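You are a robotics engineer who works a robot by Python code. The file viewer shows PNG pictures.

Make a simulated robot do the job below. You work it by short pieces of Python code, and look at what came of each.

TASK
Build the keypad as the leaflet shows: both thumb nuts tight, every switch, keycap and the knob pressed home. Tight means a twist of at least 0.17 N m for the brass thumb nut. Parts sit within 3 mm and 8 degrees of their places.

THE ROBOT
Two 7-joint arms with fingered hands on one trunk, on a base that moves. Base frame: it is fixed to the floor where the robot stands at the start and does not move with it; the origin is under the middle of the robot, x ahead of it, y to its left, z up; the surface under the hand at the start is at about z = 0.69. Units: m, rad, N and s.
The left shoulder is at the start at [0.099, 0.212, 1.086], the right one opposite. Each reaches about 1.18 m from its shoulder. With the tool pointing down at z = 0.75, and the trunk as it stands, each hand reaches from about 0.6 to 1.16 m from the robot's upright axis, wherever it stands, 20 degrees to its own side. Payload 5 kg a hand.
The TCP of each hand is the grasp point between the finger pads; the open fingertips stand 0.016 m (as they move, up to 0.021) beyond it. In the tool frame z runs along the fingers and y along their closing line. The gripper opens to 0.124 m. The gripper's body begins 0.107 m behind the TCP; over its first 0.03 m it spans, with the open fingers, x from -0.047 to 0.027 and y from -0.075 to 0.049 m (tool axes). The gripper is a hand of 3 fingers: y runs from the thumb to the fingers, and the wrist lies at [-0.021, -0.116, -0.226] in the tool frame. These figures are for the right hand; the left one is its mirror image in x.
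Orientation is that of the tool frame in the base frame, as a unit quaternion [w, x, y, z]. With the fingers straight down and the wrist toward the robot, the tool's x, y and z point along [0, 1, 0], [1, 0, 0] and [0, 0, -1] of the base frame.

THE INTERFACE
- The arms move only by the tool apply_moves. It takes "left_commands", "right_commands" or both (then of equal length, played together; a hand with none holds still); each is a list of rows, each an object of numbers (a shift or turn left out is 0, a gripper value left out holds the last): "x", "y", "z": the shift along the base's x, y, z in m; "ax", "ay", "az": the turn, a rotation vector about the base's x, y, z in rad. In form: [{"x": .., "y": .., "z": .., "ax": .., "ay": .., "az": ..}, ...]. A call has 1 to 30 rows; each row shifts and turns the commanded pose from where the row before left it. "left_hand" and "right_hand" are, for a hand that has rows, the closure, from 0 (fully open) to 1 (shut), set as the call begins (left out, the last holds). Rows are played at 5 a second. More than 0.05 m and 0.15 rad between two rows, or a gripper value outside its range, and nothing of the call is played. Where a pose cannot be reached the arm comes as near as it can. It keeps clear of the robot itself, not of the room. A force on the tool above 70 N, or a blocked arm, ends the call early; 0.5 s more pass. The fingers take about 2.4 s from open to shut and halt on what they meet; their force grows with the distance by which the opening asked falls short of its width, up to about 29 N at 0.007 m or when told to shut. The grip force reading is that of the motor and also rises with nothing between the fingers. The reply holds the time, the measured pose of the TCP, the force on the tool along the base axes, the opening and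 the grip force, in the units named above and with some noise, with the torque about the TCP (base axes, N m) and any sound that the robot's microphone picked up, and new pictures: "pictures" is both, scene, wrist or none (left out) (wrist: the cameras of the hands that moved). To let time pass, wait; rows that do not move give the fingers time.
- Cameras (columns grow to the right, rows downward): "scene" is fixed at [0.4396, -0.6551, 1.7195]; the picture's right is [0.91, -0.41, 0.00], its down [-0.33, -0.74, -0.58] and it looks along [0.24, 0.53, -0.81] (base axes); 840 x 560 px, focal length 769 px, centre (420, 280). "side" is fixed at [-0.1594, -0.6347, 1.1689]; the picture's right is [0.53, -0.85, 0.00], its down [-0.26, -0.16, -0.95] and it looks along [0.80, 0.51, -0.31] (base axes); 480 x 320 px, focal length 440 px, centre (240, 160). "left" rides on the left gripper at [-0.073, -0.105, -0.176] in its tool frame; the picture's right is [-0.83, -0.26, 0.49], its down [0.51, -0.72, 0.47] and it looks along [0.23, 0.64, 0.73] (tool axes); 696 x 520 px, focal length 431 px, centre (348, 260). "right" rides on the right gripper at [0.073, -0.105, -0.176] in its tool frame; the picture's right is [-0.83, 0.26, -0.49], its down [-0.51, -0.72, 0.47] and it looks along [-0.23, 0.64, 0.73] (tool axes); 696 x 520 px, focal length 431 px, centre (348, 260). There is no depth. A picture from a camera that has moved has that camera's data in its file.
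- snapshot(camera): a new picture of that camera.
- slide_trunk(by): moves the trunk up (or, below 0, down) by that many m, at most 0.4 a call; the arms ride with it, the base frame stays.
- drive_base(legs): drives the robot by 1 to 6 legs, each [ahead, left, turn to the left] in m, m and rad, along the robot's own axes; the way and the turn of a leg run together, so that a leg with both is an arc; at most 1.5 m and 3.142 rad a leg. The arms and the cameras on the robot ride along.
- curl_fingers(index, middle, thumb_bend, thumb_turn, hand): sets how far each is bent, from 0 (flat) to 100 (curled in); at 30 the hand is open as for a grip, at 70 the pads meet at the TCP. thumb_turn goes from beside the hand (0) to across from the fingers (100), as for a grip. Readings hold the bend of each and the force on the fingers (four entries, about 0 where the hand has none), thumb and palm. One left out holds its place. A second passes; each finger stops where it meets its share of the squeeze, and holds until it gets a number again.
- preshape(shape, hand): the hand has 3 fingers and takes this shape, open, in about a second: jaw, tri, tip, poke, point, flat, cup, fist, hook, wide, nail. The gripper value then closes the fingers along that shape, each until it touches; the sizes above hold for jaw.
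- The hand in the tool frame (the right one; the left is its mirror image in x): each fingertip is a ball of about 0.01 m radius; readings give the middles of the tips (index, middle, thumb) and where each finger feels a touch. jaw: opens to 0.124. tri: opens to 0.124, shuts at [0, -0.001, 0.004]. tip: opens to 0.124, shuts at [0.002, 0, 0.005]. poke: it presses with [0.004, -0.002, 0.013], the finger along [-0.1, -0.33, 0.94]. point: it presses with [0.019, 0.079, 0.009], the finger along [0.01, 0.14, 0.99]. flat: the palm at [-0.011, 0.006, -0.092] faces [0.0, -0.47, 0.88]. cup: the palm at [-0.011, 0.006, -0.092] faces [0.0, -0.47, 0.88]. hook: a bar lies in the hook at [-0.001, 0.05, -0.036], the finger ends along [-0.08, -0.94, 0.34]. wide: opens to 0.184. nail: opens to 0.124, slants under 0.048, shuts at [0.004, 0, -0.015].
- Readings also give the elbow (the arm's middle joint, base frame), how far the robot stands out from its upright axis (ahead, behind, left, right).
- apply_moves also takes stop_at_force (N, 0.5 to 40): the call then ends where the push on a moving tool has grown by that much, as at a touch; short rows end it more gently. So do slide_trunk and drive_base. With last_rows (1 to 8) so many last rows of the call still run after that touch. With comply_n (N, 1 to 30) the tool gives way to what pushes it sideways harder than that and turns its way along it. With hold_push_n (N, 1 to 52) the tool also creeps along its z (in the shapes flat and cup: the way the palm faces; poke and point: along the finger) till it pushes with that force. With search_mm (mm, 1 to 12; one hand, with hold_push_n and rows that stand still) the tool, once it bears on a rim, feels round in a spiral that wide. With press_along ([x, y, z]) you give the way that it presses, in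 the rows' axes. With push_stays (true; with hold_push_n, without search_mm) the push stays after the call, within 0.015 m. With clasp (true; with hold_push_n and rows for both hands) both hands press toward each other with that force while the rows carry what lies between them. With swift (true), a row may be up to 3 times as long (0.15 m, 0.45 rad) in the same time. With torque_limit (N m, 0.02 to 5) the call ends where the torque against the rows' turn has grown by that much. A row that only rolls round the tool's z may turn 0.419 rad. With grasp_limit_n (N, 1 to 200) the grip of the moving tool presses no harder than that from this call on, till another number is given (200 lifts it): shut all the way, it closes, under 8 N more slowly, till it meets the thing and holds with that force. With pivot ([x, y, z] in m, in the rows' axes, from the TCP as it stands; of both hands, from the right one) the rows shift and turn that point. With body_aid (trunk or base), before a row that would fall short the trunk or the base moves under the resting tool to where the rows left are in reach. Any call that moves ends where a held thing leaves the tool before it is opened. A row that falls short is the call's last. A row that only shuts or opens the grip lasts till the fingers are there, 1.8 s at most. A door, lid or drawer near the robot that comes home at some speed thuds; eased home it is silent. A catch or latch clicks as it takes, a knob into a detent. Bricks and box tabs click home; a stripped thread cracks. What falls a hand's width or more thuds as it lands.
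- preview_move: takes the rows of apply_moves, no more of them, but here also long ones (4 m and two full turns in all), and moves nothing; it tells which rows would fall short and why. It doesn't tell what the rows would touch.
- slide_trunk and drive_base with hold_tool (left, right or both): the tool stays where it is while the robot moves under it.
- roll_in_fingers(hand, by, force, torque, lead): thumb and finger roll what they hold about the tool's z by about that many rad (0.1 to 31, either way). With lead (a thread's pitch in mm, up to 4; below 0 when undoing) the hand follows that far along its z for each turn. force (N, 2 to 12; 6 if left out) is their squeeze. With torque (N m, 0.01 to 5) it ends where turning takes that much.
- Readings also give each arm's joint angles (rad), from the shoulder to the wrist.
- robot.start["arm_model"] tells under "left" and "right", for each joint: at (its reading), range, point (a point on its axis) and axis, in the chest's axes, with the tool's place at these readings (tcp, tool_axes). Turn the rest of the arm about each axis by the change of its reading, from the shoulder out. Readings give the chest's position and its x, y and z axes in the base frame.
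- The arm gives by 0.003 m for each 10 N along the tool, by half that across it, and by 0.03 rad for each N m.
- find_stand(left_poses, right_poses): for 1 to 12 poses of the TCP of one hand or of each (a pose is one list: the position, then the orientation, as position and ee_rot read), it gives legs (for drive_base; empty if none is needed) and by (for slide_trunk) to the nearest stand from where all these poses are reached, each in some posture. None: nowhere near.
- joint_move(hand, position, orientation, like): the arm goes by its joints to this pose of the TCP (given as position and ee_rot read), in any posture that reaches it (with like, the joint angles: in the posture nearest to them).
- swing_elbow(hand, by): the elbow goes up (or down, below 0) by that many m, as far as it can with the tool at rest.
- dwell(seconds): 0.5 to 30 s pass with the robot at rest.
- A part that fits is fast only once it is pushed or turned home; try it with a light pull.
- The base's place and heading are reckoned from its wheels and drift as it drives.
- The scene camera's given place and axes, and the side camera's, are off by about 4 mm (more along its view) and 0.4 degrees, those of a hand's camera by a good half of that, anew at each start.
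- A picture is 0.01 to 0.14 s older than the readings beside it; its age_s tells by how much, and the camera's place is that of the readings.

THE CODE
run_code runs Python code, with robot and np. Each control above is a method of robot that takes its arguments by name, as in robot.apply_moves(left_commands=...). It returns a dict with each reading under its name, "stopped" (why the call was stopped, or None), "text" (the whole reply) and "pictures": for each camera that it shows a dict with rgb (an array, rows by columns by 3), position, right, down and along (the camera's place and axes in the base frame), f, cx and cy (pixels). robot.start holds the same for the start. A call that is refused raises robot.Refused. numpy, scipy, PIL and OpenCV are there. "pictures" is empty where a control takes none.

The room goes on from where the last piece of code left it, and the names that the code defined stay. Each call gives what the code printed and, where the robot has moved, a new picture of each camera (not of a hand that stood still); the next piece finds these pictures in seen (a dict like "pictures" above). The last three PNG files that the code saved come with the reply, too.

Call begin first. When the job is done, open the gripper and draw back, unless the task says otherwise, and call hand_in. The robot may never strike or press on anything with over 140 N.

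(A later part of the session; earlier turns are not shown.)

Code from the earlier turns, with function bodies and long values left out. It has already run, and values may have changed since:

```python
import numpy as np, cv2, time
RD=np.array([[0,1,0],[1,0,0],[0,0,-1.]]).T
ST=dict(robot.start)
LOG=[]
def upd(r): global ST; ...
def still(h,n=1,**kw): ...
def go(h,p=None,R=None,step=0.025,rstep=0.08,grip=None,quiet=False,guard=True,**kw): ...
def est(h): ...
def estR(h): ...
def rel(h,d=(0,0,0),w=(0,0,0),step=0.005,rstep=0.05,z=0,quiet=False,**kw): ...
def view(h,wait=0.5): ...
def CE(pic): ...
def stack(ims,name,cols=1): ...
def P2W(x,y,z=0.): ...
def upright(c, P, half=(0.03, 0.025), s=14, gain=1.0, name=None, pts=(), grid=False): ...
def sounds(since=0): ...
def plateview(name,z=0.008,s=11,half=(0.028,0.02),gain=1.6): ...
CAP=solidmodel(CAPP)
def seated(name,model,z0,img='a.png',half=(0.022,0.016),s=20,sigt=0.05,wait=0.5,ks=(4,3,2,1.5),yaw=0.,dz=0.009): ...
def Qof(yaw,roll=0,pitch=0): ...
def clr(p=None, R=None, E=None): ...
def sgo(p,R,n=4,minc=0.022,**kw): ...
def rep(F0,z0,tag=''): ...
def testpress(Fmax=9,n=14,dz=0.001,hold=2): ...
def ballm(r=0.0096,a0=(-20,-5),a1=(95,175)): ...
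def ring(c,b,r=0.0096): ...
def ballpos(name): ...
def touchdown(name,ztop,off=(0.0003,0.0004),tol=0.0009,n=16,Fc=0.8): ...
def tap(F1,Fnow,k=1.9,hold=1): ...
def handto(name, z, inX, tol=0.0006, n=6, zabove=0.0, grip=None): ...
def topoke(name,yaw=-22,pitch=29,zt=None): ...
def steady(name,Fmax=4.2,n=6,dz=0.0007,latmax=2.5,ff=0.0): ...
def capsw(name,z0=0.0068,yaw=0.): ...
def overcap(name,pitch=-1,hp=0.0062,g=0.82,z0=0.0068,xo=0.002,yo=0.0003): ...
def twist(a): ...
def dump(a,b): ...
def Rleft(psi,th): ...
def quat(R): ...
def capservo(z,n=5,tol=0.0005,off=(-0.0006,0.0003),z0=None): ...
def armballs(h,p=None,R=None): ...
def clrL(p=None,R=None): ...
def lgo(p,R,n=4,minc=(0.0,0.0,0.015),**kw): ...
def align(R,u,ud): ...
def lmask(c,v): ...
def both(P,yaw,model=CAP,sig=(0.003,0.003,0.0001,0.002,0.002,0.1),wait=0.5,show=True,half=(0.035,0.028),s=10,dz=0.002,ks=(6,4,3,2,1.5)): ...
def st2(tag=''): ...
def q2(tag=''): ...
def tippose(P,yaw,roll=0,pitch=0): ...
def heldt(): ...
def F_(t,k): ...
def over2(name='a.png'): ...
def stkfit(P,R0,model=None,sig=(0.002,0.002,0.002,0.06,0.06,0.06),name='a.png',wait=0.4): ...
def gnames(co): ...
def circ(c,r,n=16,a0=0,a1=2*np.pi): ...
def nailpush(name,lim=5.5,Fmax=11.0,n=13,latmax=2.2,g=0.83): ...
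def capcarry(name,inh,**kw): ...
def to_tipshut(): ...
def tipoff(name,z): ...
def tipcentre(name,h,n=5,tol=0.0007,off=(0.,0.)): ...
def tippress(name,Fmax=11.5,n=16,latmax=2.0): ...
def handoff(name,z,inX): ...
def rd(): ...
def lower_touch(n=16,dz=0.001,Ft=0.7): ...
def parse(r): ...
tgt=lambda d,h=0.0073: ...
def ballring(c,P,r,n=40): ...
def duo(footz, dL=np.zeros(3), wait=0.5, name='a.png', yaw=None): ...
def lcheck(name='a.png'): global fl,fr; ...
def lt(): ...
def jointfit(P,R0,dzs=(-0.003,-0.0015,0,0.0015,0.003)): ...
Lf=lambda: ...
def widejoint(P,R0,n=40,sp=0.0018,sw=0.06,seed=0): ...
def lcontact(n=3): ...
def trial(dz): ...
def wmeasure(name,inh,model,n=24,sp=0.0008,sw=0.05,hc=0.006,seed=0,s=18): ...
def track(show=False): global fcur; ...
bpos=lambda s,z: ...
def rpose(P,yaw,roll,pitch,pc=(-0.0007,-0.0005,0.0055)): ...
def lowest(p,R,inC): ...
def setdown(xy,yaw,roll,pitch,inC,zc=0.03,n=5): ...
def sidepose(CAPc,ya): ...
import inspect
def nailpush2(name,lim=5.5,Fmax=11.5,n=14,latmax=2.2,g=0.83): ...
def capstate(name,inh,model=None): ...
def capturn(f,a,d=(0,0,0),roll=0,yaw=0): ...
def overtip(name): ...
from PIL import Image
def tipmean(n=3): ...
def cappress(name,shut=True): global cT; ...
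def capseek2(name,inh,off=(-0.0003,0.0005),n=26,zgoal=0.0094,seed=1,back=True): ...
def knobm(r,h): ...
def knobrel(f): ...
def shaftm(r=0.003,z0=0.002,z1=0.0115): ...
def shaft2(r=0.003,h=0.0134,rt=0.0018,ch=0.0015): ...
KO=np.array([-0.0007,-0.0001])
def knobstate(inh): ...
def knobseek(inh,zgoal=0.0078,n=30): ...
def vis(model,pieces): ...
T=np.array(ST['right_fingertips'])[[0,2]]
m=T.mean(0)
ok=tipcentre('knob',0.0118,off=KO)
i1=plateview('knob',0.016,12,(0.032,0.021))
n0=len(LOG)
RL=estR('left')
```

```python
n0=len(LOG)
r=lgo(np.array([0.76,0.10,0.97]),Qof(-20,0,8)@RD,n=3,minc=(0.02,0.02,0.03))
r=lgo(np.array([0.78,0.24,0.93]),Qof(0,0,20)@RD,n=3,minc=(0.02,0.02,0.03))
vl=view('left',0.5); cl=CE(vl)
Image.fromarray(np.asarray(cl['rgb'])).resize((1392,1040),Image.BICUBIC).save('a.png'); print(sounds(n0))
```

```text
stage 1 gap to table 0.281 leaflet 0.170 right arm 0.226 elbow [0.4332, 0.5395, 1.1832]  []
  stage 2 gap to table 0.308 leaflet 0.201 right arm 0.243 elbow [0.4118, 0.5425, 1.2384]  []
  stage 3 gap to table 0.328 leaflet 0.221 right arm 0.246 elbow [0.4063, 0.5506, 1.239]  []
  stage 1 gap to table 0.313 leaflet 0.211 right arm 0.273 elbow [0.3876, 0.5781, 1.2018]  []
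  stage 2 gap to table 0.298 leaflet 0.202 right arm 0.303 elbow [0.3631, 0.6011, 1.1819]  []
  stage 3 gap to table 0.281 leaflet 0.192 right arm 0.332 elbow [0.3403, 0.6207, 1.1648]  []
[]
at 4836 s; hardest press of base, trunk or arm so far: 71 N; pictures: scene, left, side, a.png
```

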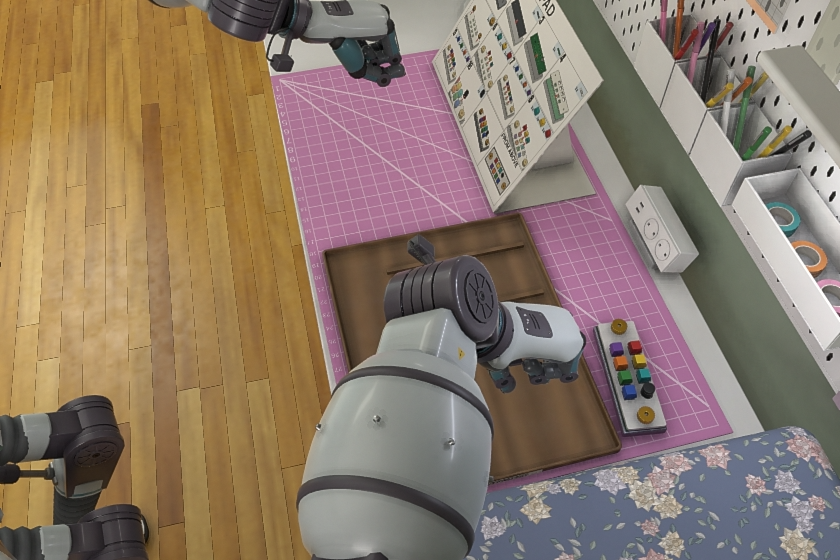

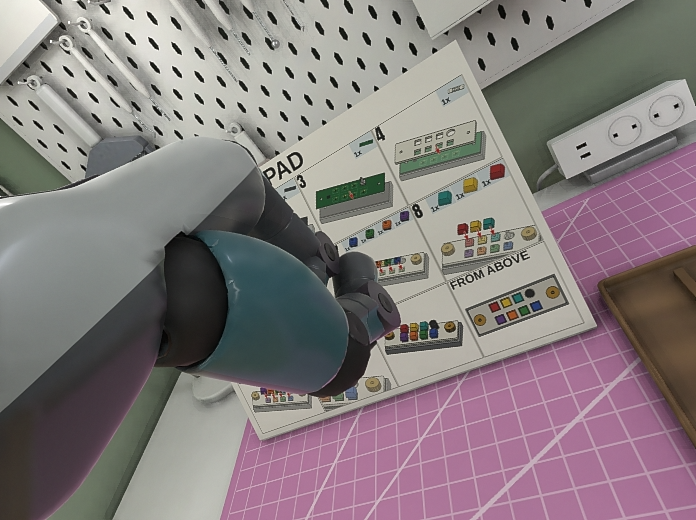

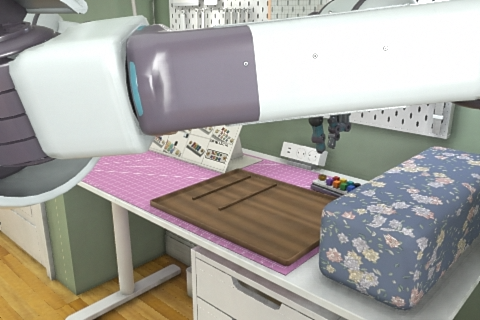

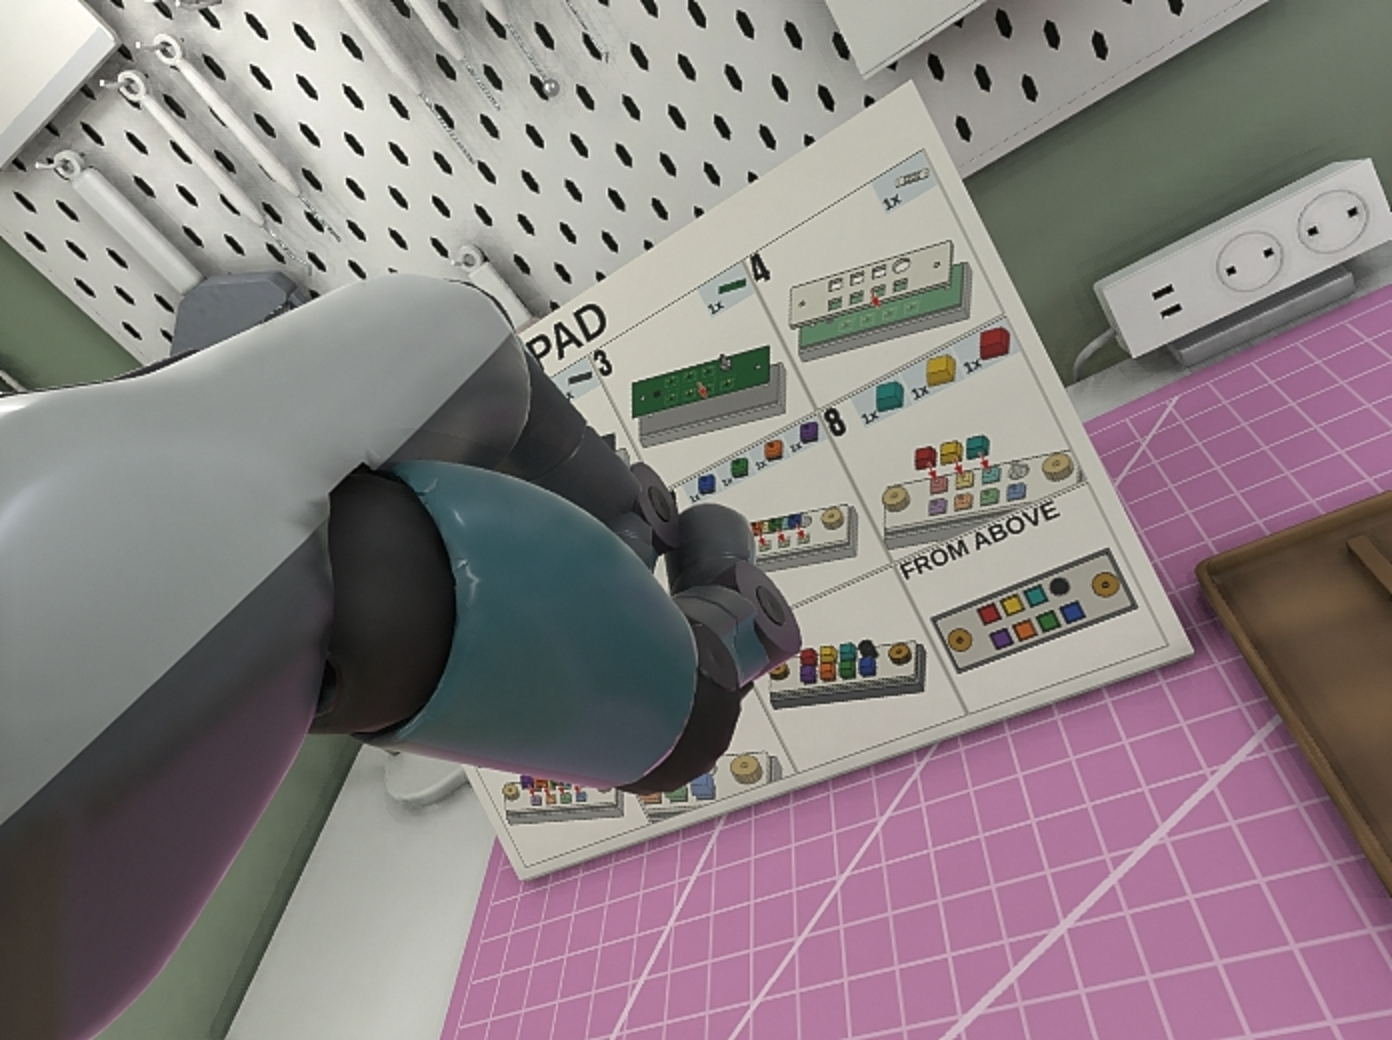

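```python
n0=len(LOG)
r=lgo(np.array([0.74,0.22,0.97]),Qof(0,0,5)@RD,n=2,minc=(0.02,0.02,0.03))
upd(robot.preshape(shape='jaw',hand='left')); upd(robot.preshape(shape='jaw',hand='right'))
still('left',8,grip=0.0); still('right',8,grip=0.0)
vr=view('right',3.0); cr=CE(vr)
upright(cr,P2W(0,0,0.008),(0.10,0.07),7,1.3)['im'].save('a.png')
print(sounds(n0),ST['left_finger_gap'],ST['right_finger_gap'],ST['left_mean force'],ST['right_mean force'],clr(),clrL())
```

```text
stage 1 gap to table 0.307 leaflet 0.214 right arm 0.323 elbow [0.3454, 0.6108, 1.1808]  []
  stage 2 gap to table 0.330 leaflet 0.235 right arm 0.317 elbow [0.3541, 0.6047, 1.188]  []
[] 0.122 0.119 [0.06, 0.02, 0.04] [0.14, -0.05, 0.02] (np.float64(0.201), np.float64(0.336), np.float64(0.362), array([ 0.622, -0.297,  1.125])) (0.33, 0.235, 0.317, array([0.606, 0.241, 1.185]))
at 4847 s; hardest press of base, trunk or arm so far: 71 N; pictures: scene, right, left, side, a.png
```

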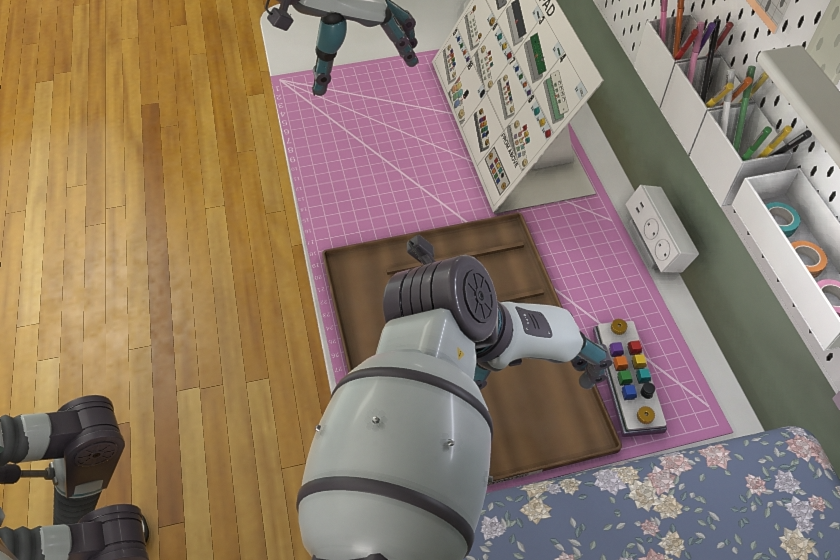

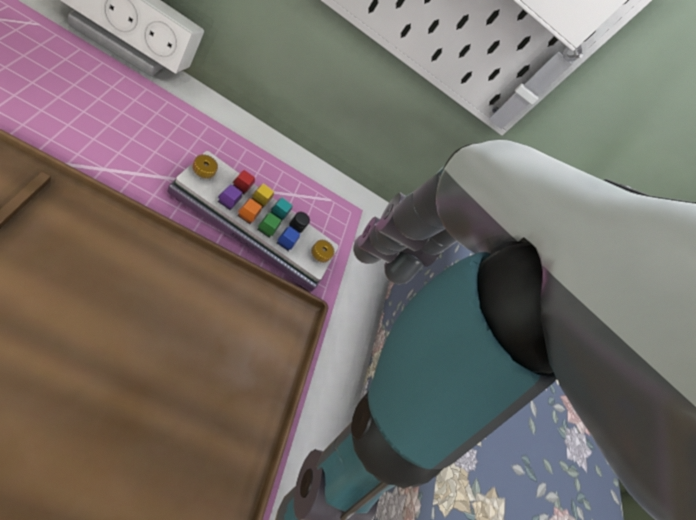

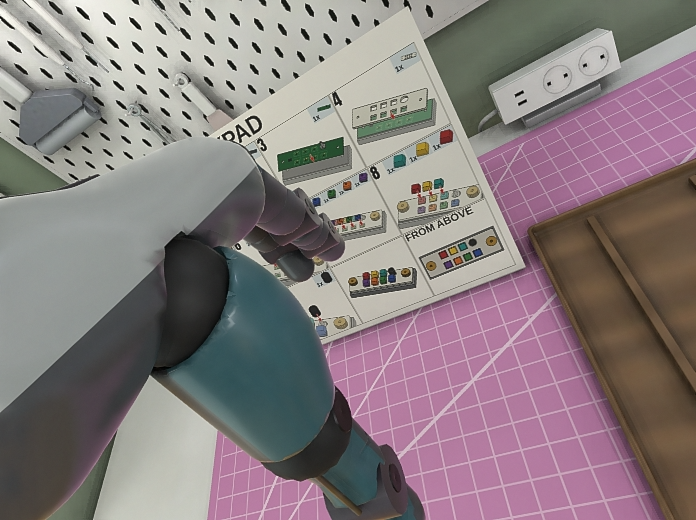

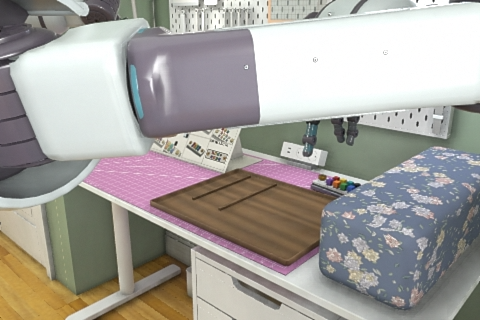

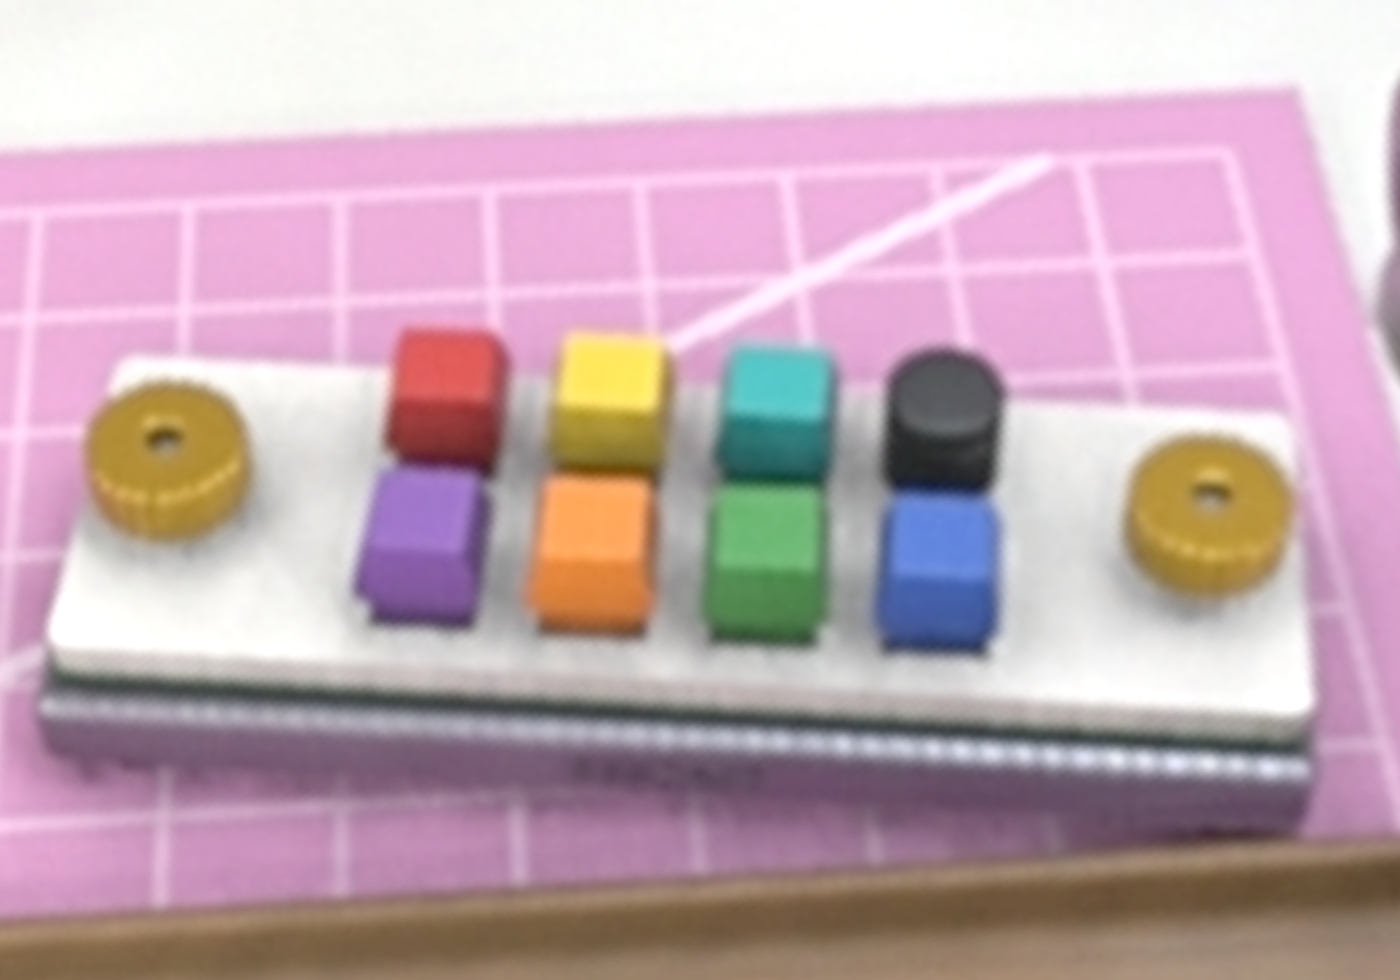

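Request:
hand_in()

```text
Handed in.
```

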